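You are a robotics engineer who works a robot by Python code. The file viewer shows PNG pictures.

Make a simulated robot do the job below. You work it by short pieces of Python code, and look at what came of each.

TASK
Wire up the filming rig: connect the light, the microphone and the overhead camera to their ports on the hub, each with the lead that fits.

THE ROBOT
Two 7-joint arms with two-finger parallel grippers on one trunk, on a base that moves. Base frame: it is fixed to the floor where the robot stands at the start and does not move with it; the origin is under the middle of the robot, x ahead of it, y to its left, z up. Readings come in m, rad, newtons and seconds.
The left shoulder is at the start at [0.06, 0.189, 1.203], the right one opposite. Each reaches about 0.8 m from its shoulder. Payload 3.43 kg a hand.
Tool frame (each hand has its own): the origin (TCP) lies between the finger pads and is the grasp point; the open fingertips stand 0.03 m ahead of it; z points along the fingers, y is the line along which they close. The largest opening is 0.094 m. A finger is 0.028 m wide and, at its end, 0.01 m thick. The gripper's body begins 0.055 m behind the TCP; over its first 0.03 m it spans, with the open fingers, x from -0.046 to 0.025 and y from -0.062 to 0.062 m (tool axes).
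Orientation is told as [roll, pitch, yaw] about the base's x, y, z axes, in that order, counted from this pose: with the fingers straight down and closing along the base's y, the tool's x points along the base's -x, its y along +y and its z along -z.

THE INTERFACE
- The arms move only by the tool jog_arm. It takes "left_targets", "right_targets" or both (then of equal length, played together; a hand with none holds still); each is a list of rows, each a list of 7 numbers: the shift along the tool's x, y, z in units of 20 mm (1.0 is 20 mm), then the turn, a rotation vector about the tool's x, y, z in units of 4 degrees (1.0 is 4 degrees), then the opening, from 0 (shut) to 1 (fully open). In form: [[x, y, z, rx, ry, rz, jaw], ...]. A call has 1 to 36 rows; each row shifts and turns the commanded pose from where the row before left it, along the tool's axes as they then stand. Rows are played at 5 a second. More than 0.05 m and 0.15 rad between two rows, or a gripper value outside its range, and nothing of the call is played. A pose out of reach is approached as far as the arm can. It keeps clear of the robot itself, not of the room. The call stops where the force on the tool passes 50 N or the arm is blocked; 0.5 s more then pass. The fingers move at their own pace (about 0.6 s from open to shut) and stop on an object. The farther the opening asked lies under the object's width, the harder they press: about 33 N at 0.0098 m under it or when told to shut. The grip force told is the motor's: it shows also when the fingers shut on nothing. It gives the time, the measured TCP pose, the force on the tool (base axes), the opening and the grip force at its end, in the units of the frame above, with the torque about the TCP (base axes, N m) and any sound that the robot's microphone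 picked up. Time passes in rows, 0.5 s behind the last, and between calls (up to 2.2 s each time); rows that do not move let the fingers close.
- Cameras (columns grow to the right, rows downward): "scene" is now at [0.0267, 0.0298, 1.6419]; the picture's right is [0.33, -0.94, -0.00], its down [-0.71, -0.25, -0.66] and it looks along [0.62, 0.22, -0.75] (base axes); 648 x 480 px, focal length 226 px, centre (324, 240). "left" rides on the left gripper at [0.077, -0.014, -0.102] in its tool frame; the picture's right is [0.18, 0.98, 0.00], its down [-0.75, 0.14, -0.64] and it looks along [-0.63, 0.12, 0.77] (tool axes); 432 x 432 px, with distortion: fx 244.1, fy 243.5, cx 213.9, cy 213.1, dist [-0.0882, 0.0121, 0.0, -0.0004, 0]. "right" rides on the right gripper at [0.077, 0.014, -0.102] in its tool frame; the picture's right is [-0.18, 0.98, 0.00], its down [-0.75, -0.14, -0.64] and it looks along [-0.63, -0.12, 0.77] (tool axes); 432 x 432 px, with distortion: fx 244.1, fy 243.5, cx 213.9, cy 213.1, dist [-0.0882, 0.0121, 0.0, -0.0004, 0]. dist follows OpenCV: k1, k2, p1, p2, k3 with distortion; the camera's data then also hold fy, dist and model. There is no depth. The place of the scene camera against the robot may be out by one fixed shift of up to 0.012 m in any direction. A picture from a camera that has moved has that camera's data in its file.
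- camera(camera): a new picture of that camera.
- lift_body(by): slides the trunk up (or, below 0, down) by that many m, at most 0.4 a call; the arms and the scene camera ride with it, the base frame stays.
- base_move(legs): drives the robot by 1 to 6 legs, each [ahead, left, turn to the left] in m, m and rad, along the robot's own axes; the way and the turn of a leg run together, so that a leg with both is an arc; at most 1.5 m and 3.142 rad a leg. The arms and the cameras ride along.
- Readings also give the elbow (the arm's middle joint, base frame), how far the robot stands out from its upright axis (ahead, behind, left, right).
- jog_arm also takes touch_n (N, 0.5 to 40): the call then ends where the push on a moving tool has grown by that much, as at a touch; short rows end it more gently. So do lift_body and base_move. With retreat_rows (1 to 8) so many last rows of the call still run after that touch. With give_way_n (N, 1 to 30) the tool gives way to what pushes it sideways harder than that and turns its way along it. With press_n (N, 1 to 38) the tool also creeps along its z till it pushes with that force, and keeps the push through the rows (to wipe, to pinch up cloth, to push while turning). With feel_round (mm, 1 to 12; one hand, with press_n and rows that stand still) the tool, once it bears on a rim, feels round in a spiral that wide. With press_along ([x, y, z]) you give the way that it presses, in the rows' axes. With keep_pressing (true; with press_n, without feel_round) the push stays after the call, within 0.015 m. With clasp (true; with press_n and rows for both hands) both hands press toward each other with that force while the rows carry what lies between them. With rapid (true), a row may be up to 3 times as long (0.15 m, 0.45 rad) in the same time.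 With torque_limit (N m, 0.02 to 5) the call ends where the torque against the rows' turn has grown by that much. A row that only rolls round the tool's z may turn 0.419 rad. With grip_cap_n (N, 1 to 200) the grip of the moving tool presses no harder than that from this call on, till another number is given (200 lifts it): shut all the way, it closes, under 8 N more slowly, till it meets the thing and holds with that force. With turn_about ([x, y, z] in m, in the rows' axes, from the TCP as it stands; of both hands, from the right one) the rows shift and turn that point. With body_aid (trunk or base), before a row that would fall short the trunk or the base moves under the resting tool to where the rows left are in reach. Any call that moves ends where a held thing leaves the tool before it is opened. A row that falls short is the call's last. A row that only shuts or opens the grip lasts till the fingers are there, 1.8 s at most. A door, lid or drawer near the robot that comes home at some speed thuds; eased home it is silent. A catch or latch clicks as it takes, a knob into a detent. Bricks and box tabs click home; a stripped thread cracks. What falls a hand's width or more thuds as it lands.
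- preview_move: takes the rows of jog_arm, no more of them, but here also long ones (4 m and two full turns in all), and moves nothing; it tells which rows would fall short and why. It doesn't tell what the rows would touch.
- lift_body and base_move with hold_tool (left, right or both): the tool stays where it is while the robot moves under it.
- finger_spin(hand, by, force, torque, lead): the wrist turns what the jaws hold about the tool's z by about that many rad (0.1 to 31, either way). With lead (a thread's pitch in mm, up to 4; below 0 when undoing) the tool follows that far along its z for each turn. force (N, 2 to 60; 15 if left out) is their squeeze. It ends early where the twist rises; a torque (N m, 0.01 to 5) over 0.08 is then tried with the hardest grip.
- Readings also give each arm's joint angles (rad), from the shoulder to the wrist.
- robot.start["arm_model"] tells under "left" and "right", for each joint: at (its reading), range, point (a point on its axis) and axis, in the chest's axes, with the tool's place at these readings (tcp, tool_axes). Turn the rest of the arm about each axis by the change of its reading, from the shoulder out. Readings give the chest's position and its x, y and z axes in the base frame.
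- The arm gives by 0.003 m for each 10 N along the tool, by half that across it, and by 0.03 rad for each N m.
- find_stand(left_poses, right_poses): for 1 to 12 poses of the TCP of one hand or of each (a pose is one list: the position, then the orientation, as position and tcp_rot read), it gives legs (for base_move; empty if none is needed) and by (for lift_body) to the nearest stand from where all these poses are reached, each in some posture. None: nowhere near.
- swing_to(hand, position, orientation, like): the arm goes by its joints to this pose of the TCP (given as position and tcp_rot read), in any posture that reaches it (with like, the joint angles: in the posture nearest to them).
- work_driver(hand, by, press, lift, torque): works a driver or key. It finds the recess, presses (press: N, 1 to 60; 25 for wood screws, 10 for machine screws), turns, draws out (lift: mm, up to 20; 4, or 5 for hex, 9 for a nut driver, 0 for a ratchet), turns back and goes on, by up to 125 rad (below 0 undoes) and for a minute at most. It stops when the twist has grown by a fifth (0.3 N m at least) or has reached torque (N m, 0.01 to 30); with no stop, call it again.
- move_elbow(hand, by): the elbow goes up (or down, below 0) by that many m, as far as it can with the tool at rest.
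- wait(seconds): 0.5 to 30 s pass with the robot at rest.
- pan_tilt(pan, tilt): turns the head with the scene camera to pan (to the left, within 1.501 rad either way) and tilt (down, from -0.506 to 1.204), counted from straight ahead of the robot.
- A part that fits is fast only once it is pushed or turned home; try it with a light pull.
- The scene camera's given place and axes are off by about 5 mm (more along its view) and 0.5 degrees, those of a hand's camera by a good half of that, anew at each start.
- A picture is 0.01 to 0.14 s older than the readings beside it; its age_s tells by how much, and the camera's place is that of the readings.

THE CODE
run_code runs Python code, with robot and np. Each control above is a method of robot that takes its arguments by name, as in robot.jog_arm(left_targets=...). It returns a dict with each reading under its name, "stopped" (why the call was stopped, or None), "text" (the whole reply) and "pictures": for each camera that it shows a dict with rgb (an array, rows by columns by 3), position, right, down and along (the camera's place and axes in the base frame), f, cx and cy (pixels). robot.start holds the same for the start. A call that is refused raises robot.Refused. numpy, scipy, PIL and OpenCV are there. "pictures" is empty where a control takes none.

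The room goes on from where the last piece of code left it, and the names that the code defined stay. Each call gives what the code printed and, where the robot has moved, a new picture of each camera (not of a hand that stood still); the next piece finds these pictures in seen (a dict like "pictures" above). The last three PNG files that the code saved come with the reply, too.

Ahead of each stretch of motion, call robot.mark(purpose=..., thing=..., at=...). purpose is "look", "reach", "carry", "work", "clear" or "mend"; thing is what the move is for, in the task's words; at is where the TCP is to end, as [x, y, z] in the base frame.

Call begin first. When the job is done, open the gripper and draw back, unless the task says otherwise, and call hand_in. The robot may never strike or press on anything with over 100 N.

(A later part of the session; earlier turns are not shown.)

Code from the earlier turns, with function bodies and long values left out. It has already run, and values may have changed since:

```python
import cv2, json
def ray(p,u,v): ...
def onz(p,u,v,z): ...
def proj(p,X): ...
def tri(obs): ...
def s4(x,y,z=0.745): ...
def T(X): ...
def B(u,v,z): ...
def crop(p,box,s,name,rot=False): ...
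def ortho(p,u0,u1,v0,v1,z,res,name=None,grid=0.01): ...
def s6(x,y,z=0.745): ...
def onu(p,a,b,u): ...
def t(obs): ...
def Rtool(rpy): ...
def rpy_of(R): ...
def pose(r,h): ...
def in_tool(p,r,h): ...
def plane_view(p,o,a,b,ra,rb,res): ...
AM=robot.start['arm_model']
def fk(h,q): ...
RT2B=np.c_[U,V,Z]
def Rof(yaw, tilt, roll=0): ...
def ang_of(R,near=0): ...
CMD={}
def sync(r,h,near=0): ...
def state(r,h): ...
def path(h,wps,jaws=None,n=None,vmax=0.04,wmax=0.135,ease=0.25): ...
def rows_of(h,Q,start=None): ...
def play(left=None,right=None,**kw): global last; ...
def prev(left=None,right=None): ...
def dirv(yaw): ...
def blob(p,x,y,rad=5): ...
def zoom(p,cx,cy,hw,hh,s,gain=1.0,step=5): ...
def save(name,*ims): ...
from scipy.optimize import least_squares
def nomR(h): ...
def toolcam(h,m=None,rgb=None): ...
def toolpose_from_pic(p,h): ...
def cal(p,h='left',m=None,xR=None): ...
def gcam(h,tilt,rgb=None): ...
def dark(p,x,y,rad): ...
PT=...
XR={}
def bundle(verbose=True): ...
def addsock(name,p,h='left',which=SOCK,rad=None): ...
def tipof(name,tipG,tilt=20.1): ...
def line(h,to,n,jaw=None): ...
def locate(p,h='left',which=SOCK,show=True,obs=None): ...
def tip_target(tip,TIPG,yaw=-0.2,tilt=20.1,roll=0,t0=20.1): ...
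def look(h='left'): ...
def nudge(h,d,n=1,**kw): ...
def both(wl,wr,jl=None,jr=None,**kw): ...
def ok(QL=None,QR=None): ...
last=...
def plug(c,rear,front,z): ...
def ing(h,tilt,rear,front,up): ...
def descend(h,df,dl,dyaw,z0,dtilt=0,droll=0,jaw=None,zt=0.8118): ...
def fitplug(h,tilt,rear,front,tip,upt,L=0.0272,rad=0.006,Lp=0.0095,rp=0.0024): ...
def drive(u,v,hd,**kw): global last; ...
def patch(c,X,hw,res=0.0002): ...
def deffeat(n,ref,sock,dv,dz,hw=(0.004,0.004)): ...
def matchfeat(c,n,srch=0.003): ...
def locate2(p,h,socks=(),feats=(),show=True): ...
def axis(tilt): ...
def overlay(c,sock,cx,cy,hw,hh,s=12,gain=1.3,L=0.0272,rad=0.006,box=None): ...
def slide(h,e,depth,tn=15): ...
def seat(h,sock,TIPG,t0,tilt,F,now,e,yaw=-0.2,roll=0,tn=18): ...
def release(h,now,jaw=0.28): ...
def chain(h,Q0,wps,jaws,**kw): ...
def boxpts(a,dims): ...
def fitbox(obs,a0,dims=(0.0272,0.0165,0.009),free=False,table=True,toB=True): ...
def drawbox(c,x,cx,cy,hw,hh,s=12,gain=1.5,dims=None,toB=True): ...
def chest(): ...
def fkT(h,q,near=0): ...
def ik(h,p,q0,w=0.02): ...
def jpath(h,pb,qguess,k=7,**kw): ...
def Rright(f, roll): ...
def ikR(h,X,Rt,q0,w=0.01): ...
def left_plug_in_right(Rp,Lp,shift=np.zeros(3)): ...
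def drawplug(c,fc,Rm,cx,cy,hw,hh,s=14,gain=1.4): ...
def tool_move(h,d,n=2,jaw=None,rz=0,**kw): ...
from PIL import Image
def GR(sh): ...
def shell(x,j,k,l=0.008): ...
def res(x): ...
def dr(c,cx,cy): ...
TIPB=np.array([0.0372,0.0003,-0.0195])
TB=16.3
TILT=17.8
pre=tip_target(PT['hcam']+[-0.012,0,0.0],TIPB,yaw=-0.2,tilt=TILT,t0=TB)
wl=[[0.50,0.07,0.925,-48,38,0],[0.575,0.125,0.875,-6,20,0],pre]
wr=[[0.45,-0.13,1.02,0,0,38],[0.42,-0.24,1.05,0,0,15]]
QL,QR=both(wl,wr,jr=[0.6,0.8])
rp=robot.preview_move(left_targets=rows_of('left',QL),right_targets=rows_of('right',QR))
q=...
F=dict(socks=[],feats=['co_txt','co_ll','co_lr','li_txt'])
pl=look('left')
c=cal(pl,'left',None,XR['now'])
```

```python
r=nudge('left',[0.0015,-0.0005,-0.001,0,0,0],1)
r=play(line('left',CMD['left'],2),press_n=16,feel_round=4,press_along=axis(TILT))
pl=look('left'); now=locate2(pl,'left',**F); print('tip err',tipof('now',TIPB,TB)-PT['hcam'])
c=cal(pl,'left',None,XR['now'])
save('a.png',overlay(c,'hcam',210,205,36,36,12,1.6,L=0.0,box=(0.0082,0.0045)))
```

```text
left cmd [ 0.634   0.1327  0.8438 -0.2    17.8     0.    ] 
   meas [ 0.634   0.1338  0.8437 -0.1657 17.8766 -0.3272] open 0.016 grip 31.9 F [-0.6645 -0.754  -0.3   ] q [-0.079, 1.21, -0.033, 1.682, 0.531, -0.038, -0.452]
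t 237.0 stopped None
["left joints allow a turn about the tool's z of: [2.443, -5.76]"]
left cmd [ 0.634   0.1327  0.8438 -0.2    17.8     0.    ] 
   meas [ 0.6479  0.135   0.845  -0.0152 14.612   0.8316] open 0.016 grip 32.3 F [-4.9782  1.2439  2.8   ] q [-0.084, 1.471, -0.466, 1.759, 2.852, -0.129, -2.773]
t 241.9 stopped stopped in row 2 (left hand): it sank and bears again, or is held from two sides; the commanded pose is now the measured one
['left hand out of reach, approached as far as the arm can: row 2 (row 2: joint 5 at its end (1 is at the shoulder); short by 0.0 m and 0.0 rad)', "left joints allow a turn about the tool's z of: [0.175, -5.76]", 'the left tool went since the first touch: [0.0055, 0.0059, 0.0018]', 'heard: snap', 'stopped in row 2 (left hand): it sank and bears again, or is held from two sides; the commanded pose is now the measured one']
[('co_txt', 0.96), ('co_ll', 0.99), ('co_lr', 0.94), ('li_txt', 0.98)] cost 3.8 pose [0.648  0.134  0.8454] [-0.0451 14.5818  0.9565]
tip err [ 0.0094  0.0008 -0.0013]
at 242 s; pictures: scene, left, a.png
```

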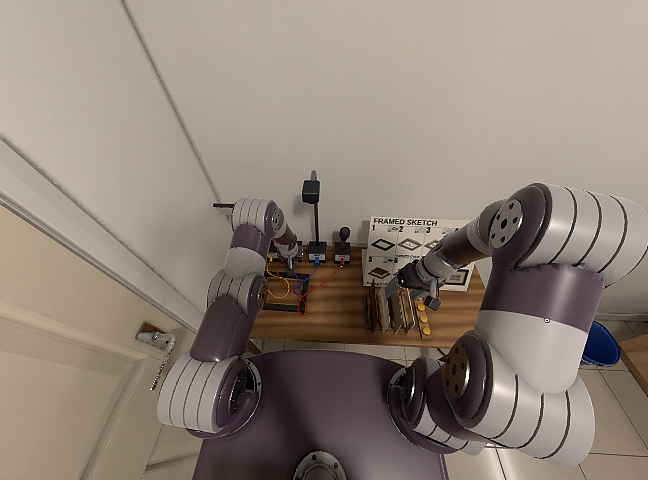

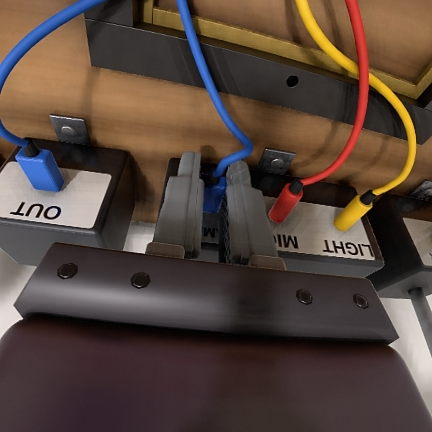

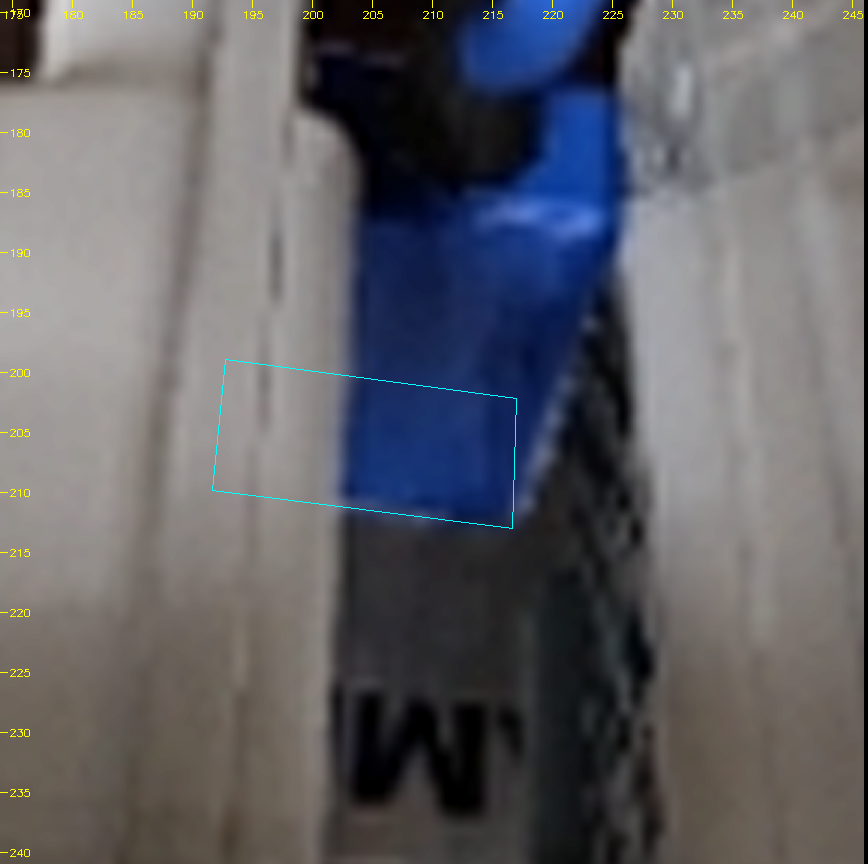

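```python
CMD['left']=now.copy()
Qp=line('left',now+[-0.005,0,-0.0003,0,0.5,0],2)
print(robot.preview_move(left_targets=rows_of('left',Qp))['text'])
p=Qp[-1][:6]
for wps in ([[p[0]-0.012,p[1],p[2]+0.035,0,10,0],[0.55,0.16,0.96,0,5,0],[0.45,0.2,1.03,0,0,0]],):
    Q0=np.array([[*p,0.1],[*p,0.3]])
    Q1=chain('left',Q0,wps,[0.36,0.5,0.8])
    Q=np.vstack([Qp,Q0,Q1]); print(len(Q))
    print(robot.preview_move(left_targets=rows_of('left',Q))['text'])
    q=np.array(last['left_joint angles'])
    for w in Q:
        q,e=ik('left',w[:6],q); print(np.round(w[:6],3),np.round(q,2),round(e,4))
print(T(last['left_elbow']),last['chest position'])
```

```text
every row is in reach
15
left hand would fall short: row 6, 7, 12 (row 6: joint 5 at its end (1 is at the shoulder); short by 0.012 m and 0.035 rad; another posture of the arm reaches the last pose; with body_aid the robot looks for a place from which the rows are in reach)
[ 0.646  0.134  0.845 -0.045 14.832  0.956] [-0.08  1.46 -0.44  1.75  2.82 -0.12 -2.74] 0.0001
[ 0.643  0.134  0.845 -0.045 15.082  0.956] [-0.08  1.46 -0.44  1.77  2.76 -0.1  -2.68] 0.0002
[ 0.643  0.134  0.845 -0.045 15.082  0.956] [-0.08  1.46 -0.44  1.77  2.76 -0.1  -2.68] 0.0
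[ 0.643  0.134  0.845 -0.045 15.082  0.956] [-0.08  1.46 -0.44  1.77  2.76 -0.1  -2.68] 0.0
[ 0.642  0.134  0.85  -0.037 14.283  0.791] [-0.08  1.42 -0.4   1.76  2.85 -0.12 -2.77] 0.0008
[ 0.637  0.134  0.865 -0.014 11.937  0.289] [-0.09  1.29 -0.23  1.7   2.85 -0.17 -2.76] 0.0442
[0.627 0.134 0.888 0.    9.348 0.   ] [-0.1   1.21 -0.22  1.76  2.85 -0.21 -2.76] 0.0845
[0.604 0.14  0.915 0.    7.506 0.   ] [-0.09  1.11 -0.21  1.88  2.85 -0.23 -2.76] 0.0988
[0.575 0.151 0.94  0.    6.161 0.   ] [-0.07  1.   -0.21  2.02  2.85 -0.21 -2.78] 0.1025
[0.545 0.162 0.964 0.    4.719 0.   ] [-0.05  0.9  -0.21  2.15  2.85 -0.21 -2.81] 0.1108
[0.515 0.173 0.988 0.    3.107 0.   ] [-0.02  0.79 -0.21  2.26  2.85 -0.23 -2.83] 0.1252
[0.487 0.184 1.007 0.    1.716 0.   ] [ 0.    0.7  -0.21  2.36  2.85 -0.24 -2.86] 0.1391
[0.466 0.193 1.02  0.    0.753 0.   ] [ 0.03  0.64 -0.21  2.43  2.85 -0.26 -2.89] 0.1493
[0.454 0.198 1.028 0.    0.187 0.   ] [ 0.05  0.6  -0.21  2.47  2.85 -0.27 -2.91] 0.1553
[0.45 0.2  1.03 0.   0.   0.  ] [ 0.05  0.59 -0.21  2.48  2.85 -0.27 -2.91] 0.1573
[0.4636 0.1457 1.285 ] [0.0779, 0.0571, 1.2115]
at 242 s; pictures: scene
```

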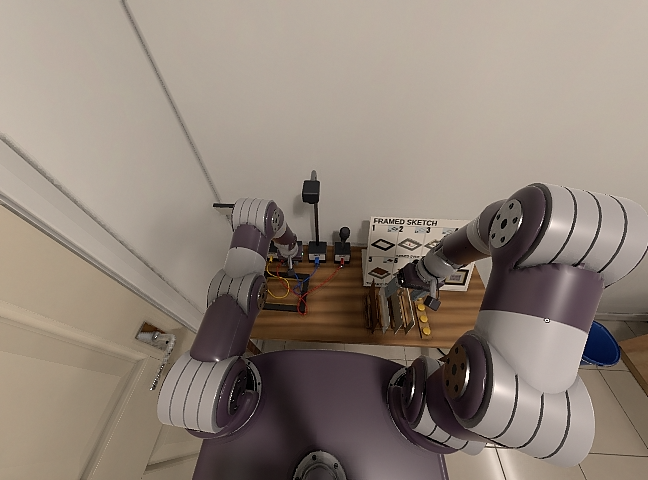

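```python
robot.mark(purpose="work", thing="light pull on the blue plug in the hub's CAMERA port", at=[float(x) for x in B(*Qp[-1][:3])])
r=play(Qp)
pl=look('left'); now=locate2(pl,'left',**F); print('tip err',tipof('now',TIPB,TB)-PT['hcam'])
c=cal(pl,'left',None,XR['now'])
save('a.png',overlay(c,'hcam',210,205,36,36,12,1.6,L=0.0,box=(0.0082,0.0045)))
```

```text
left cmd [ 0.643   0.134   0.8451 -0.0451 15.0818  0.9565] 
   meas [ 0.6475  0.135   0.8445 -0.0439 15.529   0.8833] open 0.016 grip 32.1 F [3.878 1.556 1.1  ] q [-0.086, 1.477, -0.489, 1.796, 2.735, -0.096, -2.656]
t 242.7 stopped None
["left joints allow a turn about the tool's z of: [0.349, -5.76]"]
[('co_txt', 0.97), ('co_ll', 0.99), ('co_lr', 0.94), ('li_txt', 0.97)] cost 4.0 pose [0.6476 0.134  0.8449] [-0.0094 15.5425  0.8951]
tip err [ 0.0094  0.0008 -0.0011]
at 243 s; pictures: scene, a.png
```

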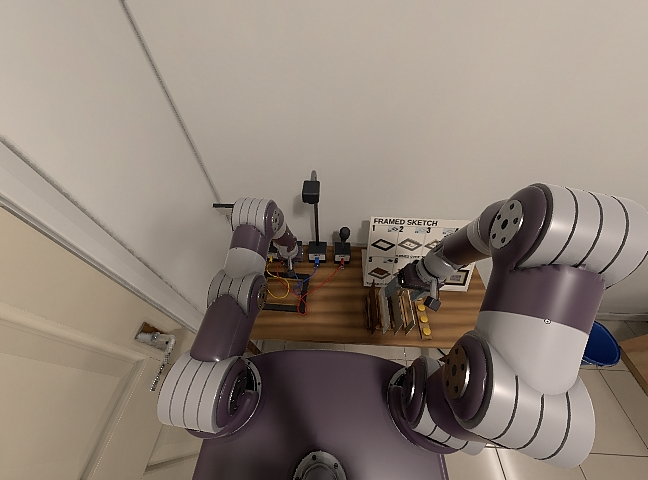

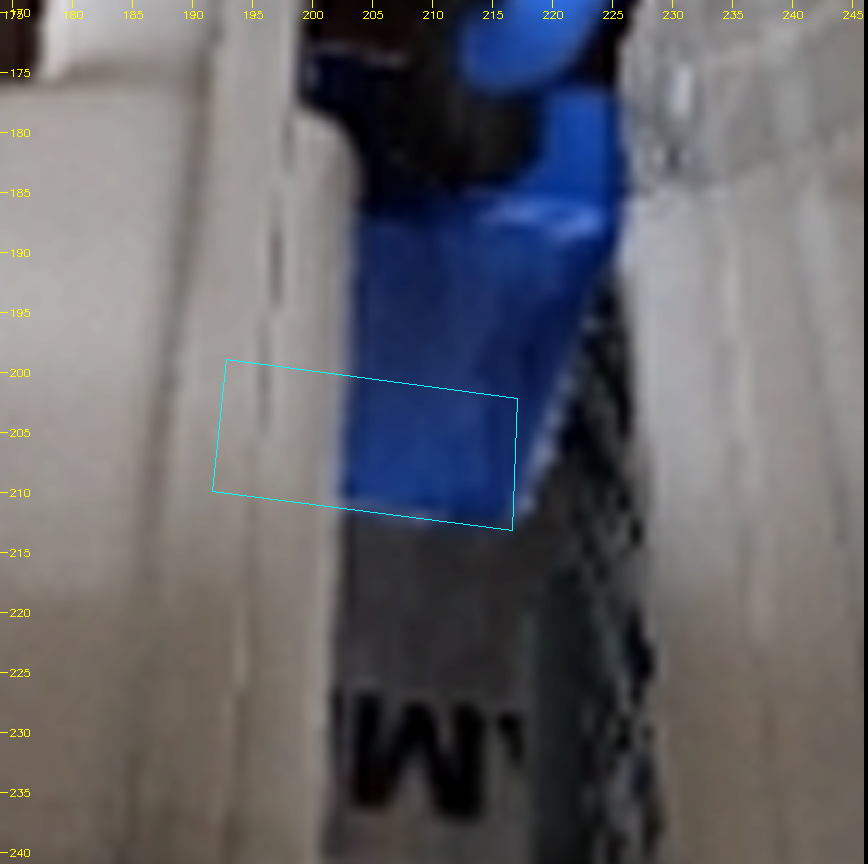

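```python
def ikpos(h,pos,tilt,q0,wq):
    o,C=chest(); X=B(*pos)
    def res(q):
        x,R,_=fk(h,q); a=ang_of(C@R,0)
        return np.r_[(C@x+o-X)*100,(a[1]-tilt)*0.05,a[0]*0.05,wq*(q-q0)]
    s=least_squares(res,q0); return s.x
q0=np.array(last['left_joint angles']); base=fkT('left',q0); print(base, now)
off=now-base
Q0,p=release('left',now,jaw=0.3)
wps=[]; q=q0.copy()
for pos,tl,q3 in (([0.637,0.134,0.88],14,-0.42),([0.60,0.14,0.94],11,-0.36),([0.54,0.155,1.0],8,-0.3),([0.48,0.17,1.04],6,-0.25)):
    qq=q.copy(); qq[4]=2.65; qq[2]=q3
    q=ikpos('left',np.array(pos)-off[:3],tl,qq,np.array([.02,.02,1,.02,1,.02,.02])); w=fkT('left',q)+off; wps.append(w); print(np.round(w,3),np.round(q,2))
Q1=chain('left',Q0,wps,[0.36,0.5,0.7,0.8])
QL=np.vstack([Q0,Q1]); print(len(QL))
print(robot.preview_move(left_targets=rows_of('left',QL))['text'])
```

```text
[ 0.6442  0.1342  0.8455 -0.1771 15.5262  0.8872] [ 0.6476  0.134   0.8449 -0.0094 15.5425  0.8951]
[ 0.637  0.134  0.88   0.167 14.016  2.773] [-0.1   1.33 -0.42  1.86  2.65 -0.15 -2.56]
[ 0.6    0.14   0.94   0.168 11.016  4.947] [-0.11  1.09 -0.36  2.03  2.65 -0.23 -2.56]
[0.54  0.155 1.    0.168 8.016 6.785] [-0.11  0.82 -0.3   2.25  2.65 -0.28 -2.57]
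[0.48  0.17  1.04  0.168 6.016 7.852] [-0.09  0.58 -0.25  2.44  2.65 -0.31 -2.59]
12
every row is in reach
at 243 s; pictures: scene
```

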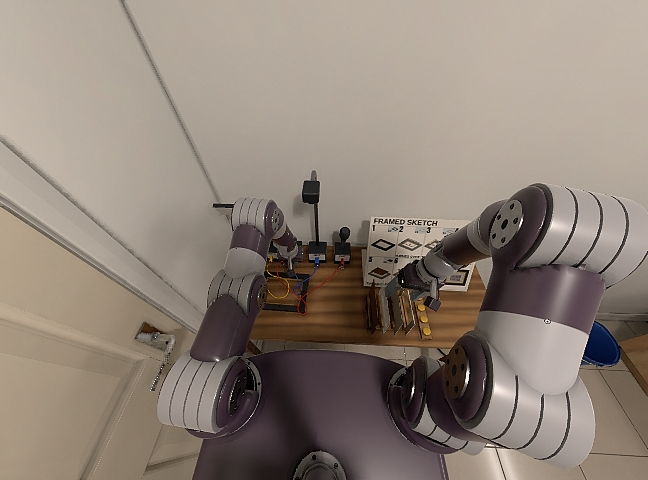

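```python
def clear_of(Q,q):
    o,C=chest(); out=[]
    for w in Q:
        q,e=ik('left',w[:6]-off,q); x,R,P=fk('left',q); P=[T(C@np.array(a)+o) for a in P]+[T(C@x+o)]
        S=np.vstack([np.linspace(P[i],P[i+1],20) for i in range(len(P)-1)])
        lo,hi=np.array([0.59,0.01,1.20]),np.array([0.645,0.065,1.25])
        d=np.linalg.norm(np.maximum(0,np.maximum(lo-S,S-hi)),axis=1); out.append((round(d.min(),3),np.round(S[d.argmin()],3),np.round(P[5],3)))
    return out
for a in clear_of(QL,q0): print(a)
```

```text
(np.float64(0.09), array([0.539, 0.136, 1.179]), array([0.589, 0.131, 1.043]))
(np.float64(0.09), array([0.539, 0.136, 1.179]), array([0.589, 0.131, 1.043]))
(np.float64(0.088), array([0.541, 0.135, 1.176]), array([0.588, 0.13 , 1.049]))
(np.float64(0.084), array([0.545, 0.131, 1.176]), array([0.586, 0.127, 1.067]))
(np.float64(0.079), array([0.547, 0.127, 1.177]), array([0.579, 0.123, 1.096]))
(np.float64(0.079), array([0.546, 0.125, 1.175]), array([0.564, 0.123, 1.13 ]))
(np.float64(0.083), array([0.537, 0.125, 1.179]), array([0.544, 0.124, 1.161]))
(np.float64(0.095), array([0.521, 0.129, 1.189]), array([0.521, 0.129, 1.189]))
(np.float64(0.117), array([0.497, 0.136, 1.196]), array([0.495, 0.134, 1.214]))
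(np.float64(0.137), array([0.477, 0.143, 1.198]), array([0.473, 0.138, 1.231]))
(np.float64(0.15), array([0.464, 0.147, 1.196]), array([0.46 , 0.141, 1.24 ]))
(np.float64(0.155), array([0.46 , 0.148, 1.199]), array([0.455, 0.142, 1.243]))
at 243 s; pictures: none, as the robot has not moved
```

```python
wps=[]; q=q0.copy()
for pos,tl,q3 in (([0.636,0.135,0.878],14,-0.42),([0.595,0.15,0.932],12,-0.36),([0.535,0.17,0.985],10,-0.3),([0.48,0.185,1.02],9,-0.25)):
    qq=q.copy(); qq[4]=2.65; qq[2]=q3
    q=ikpos('left',np.array(pos)-off[:3],tl,qq,np.array([.02,.02,1,.02,1,.02,.02])); wps.append(fkT('left',q)+off)
Q1=chain('left',Q0,wps,[0.36,0.5,0.75,0.9])
QL=np.vstack([Q0,Q1])
tx=robot.preview_move(left_targets=rows_of('left',QL))['text']; print(tx, min(a[0] for a in clear_of(QL,q0)))
if 'every row' in tx:
    robot.mark(purpose="clear", thing="blue lead's plug", at=[float(x) for x in B(*QL[-1][:3])])
    r=play(QL)
    pl=look('left'); ps=look('scene'); pr=look('right')
    save('a.png',zoom(pl,216,216,216,216,3,1.2,step=20))
    save('b.png',zoom(ps,320,260,90,90,6,1.4,step=20))
```

```text
every row is in reach 0.083
left cmd [0.48   0.185  1.02   0.1678 9.0156 3.5617] 
   meas [0.4805 0.1858 1.0212 0.0088 9.2968 3.2231] open 0.084 grip 0.1 F [ 0.7903  0.3248 -0.6   ] q [0.019, 0.684, -0.358, 2.539, 2.69, -0.124, -2.716]
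t 245.5 stopped None
["left joints allow a turn about the tool's z of: [0.349, -5.76]"]
at 245 s; pictures: scene, left, a.png, b.png
```

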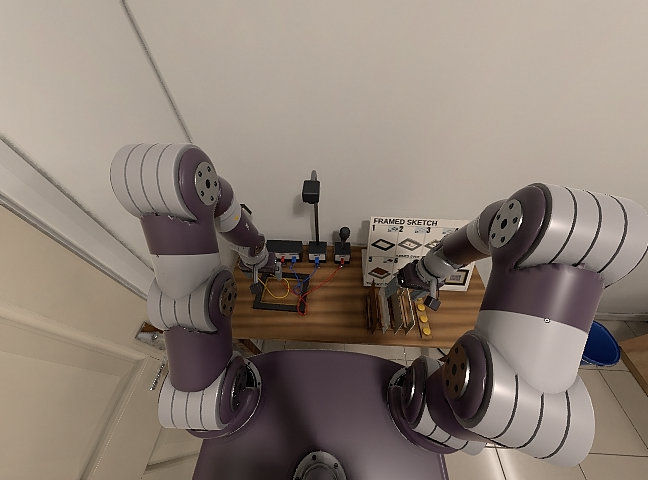

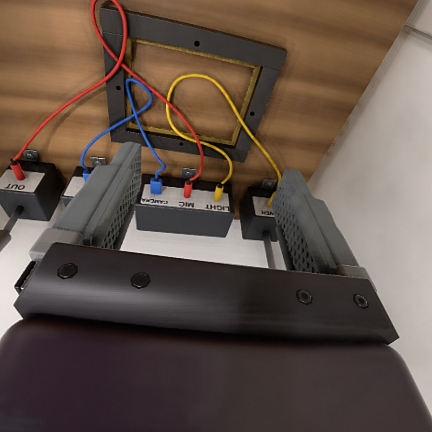

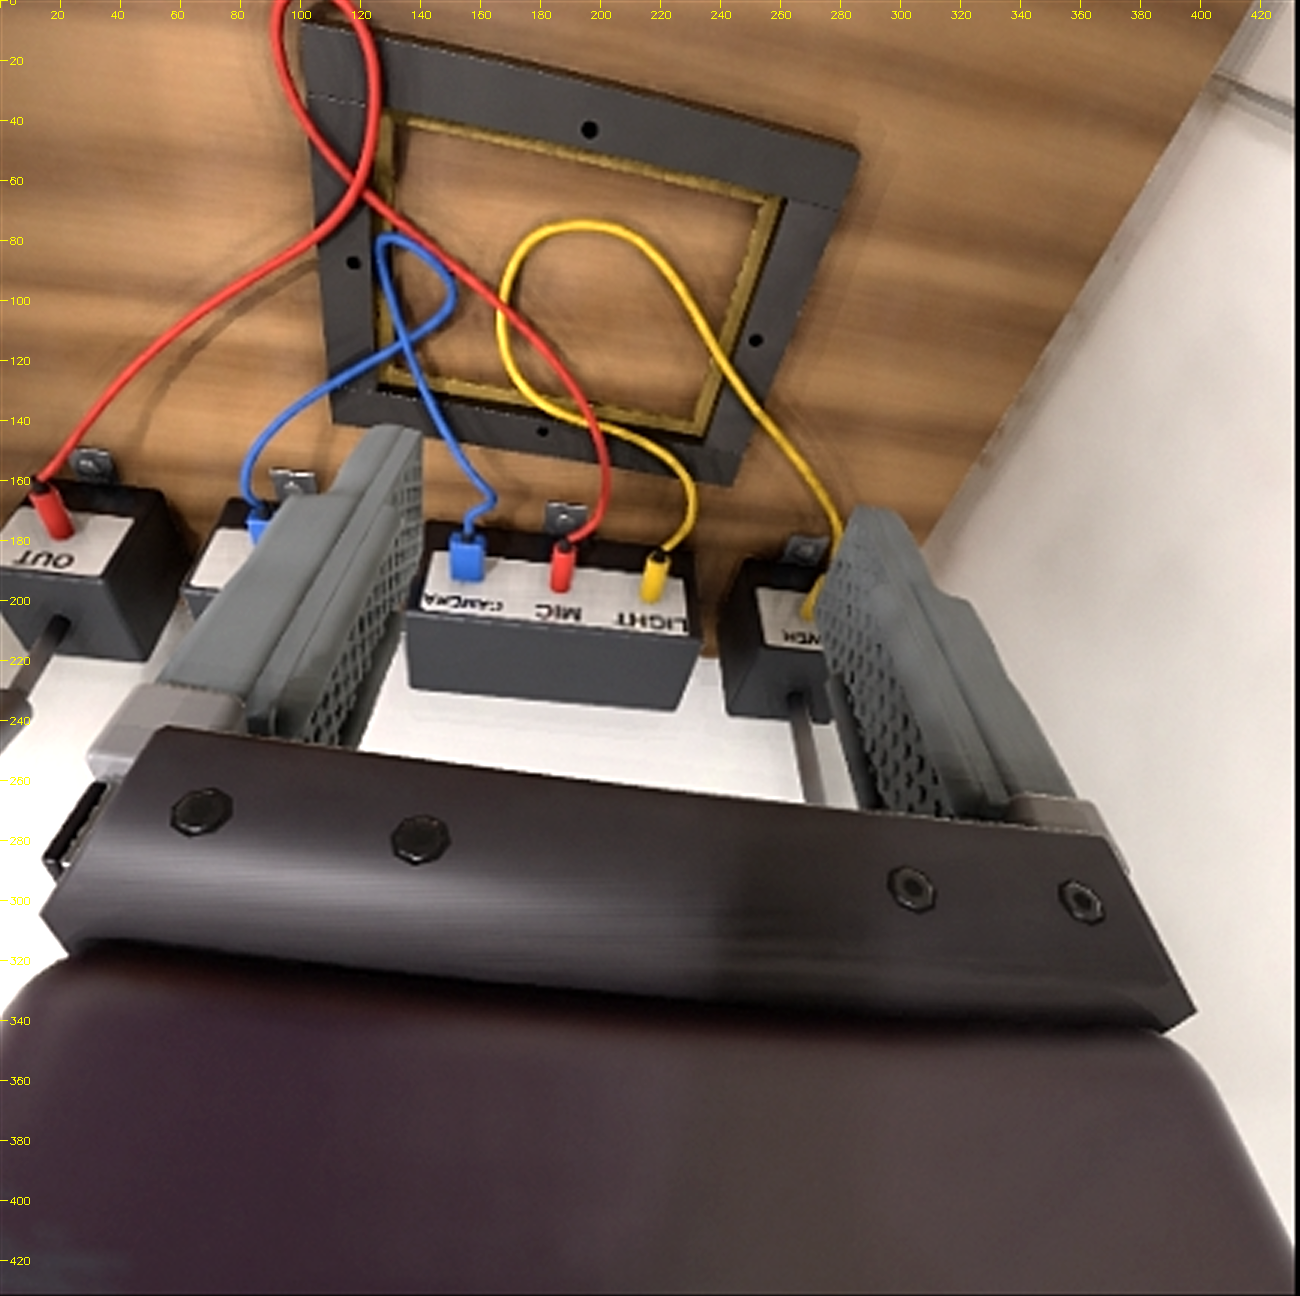

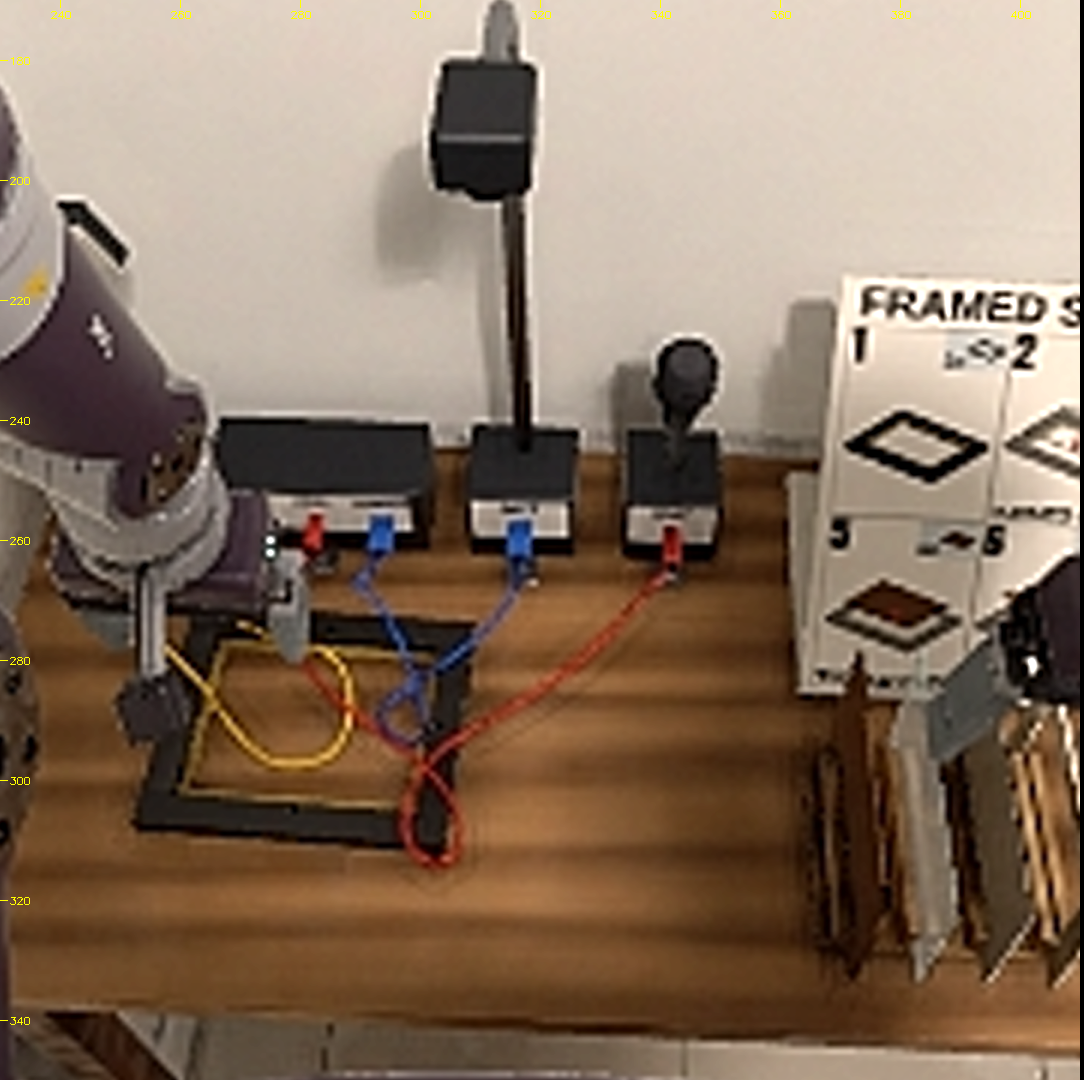

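```python
c=cal(pl,'left')
ims=[overlay(c,'hcam',*proj(c,B(*PT['hcam']))[0],18,18,10,1.3,L=0.0268,box=(0.0082,0.0045))]
for n in ('hmic','hlight','power','micout'):
    q=proj(c,B(*PT[n]))[0]; ims.append(overlay(c,n,max(q[0],18),q[1],18,18,10,1.3))
save('a.png',*ims)
s0=robot.start['pictures']['scene']
def orth(p,z=0.79):
    us=np.arange(0.80,0.30,-0.001); vs=np.arange(0.42,-0.50,-0.001); V,U=np.meshgrid(vs,us)
    X=np.c_[U.ravel(),V.ravel(),np.full(U.size,z)]@RT2B.T
    q=proj(p,X).astype('float32').reshape(*U.shape,2); return cv2.remap(np.ascontiguousarray(p['rgb']),q[...,0],q[...,1],cv2.INTER_CUBIC)
Image.fromarray(np.vstack([orth(s0),orth(ps)])).save('b.png')
```

```text
at 245 s; pictures: a.png, b.png
```

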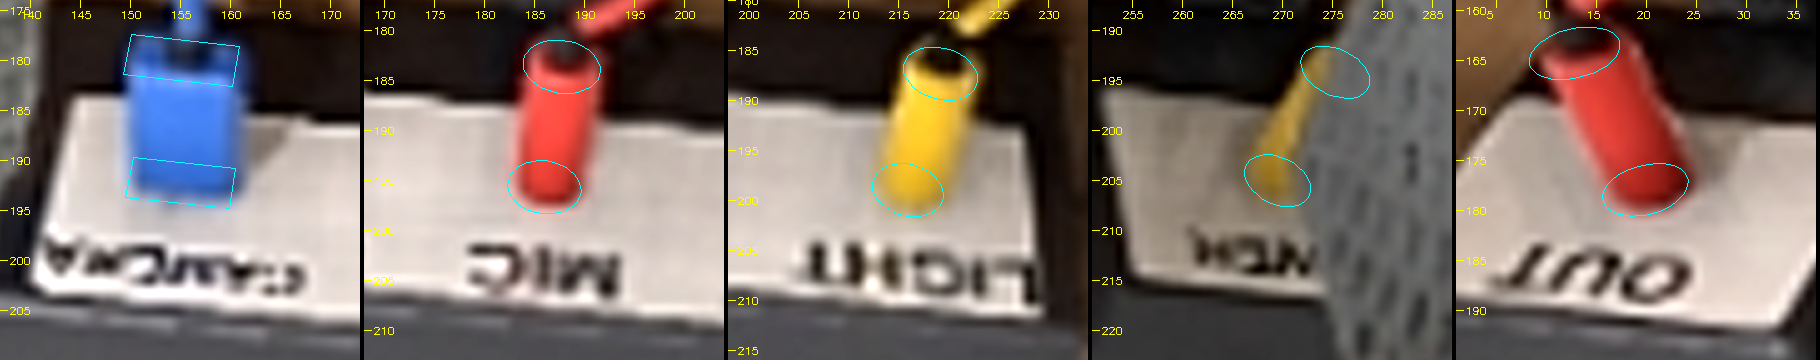

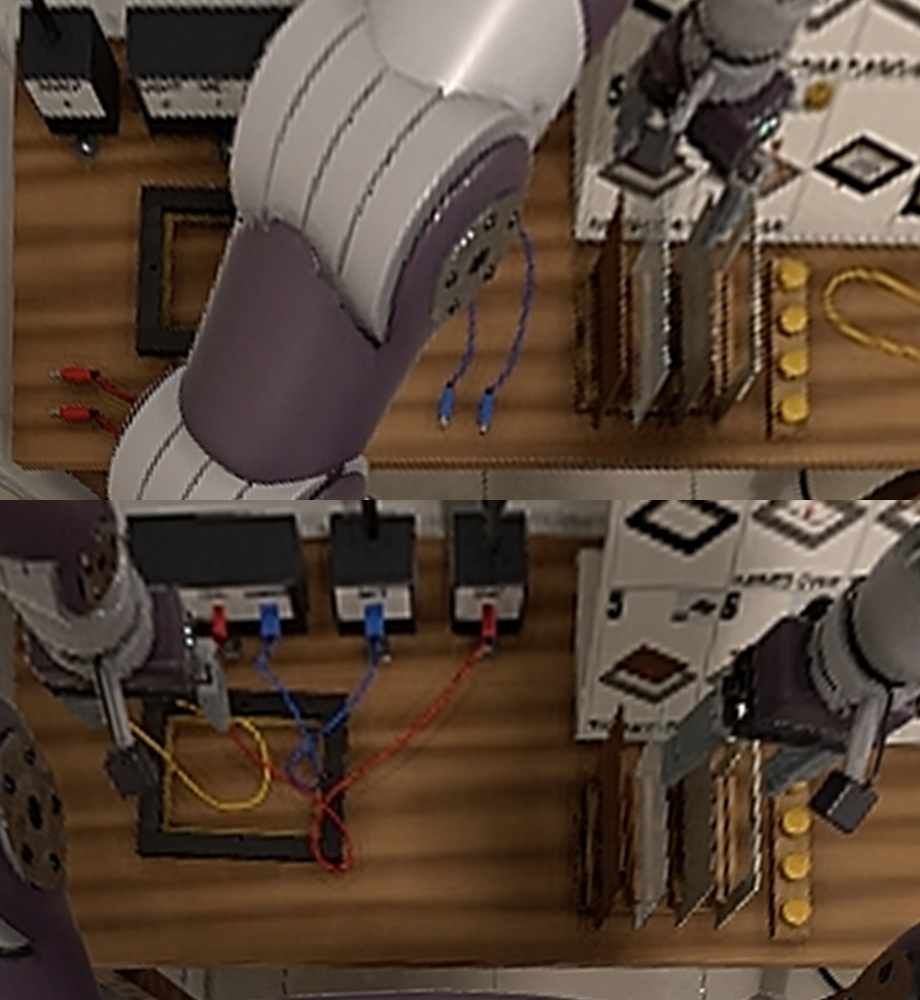

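Request:
hand_in()

```text
Handed in.
```

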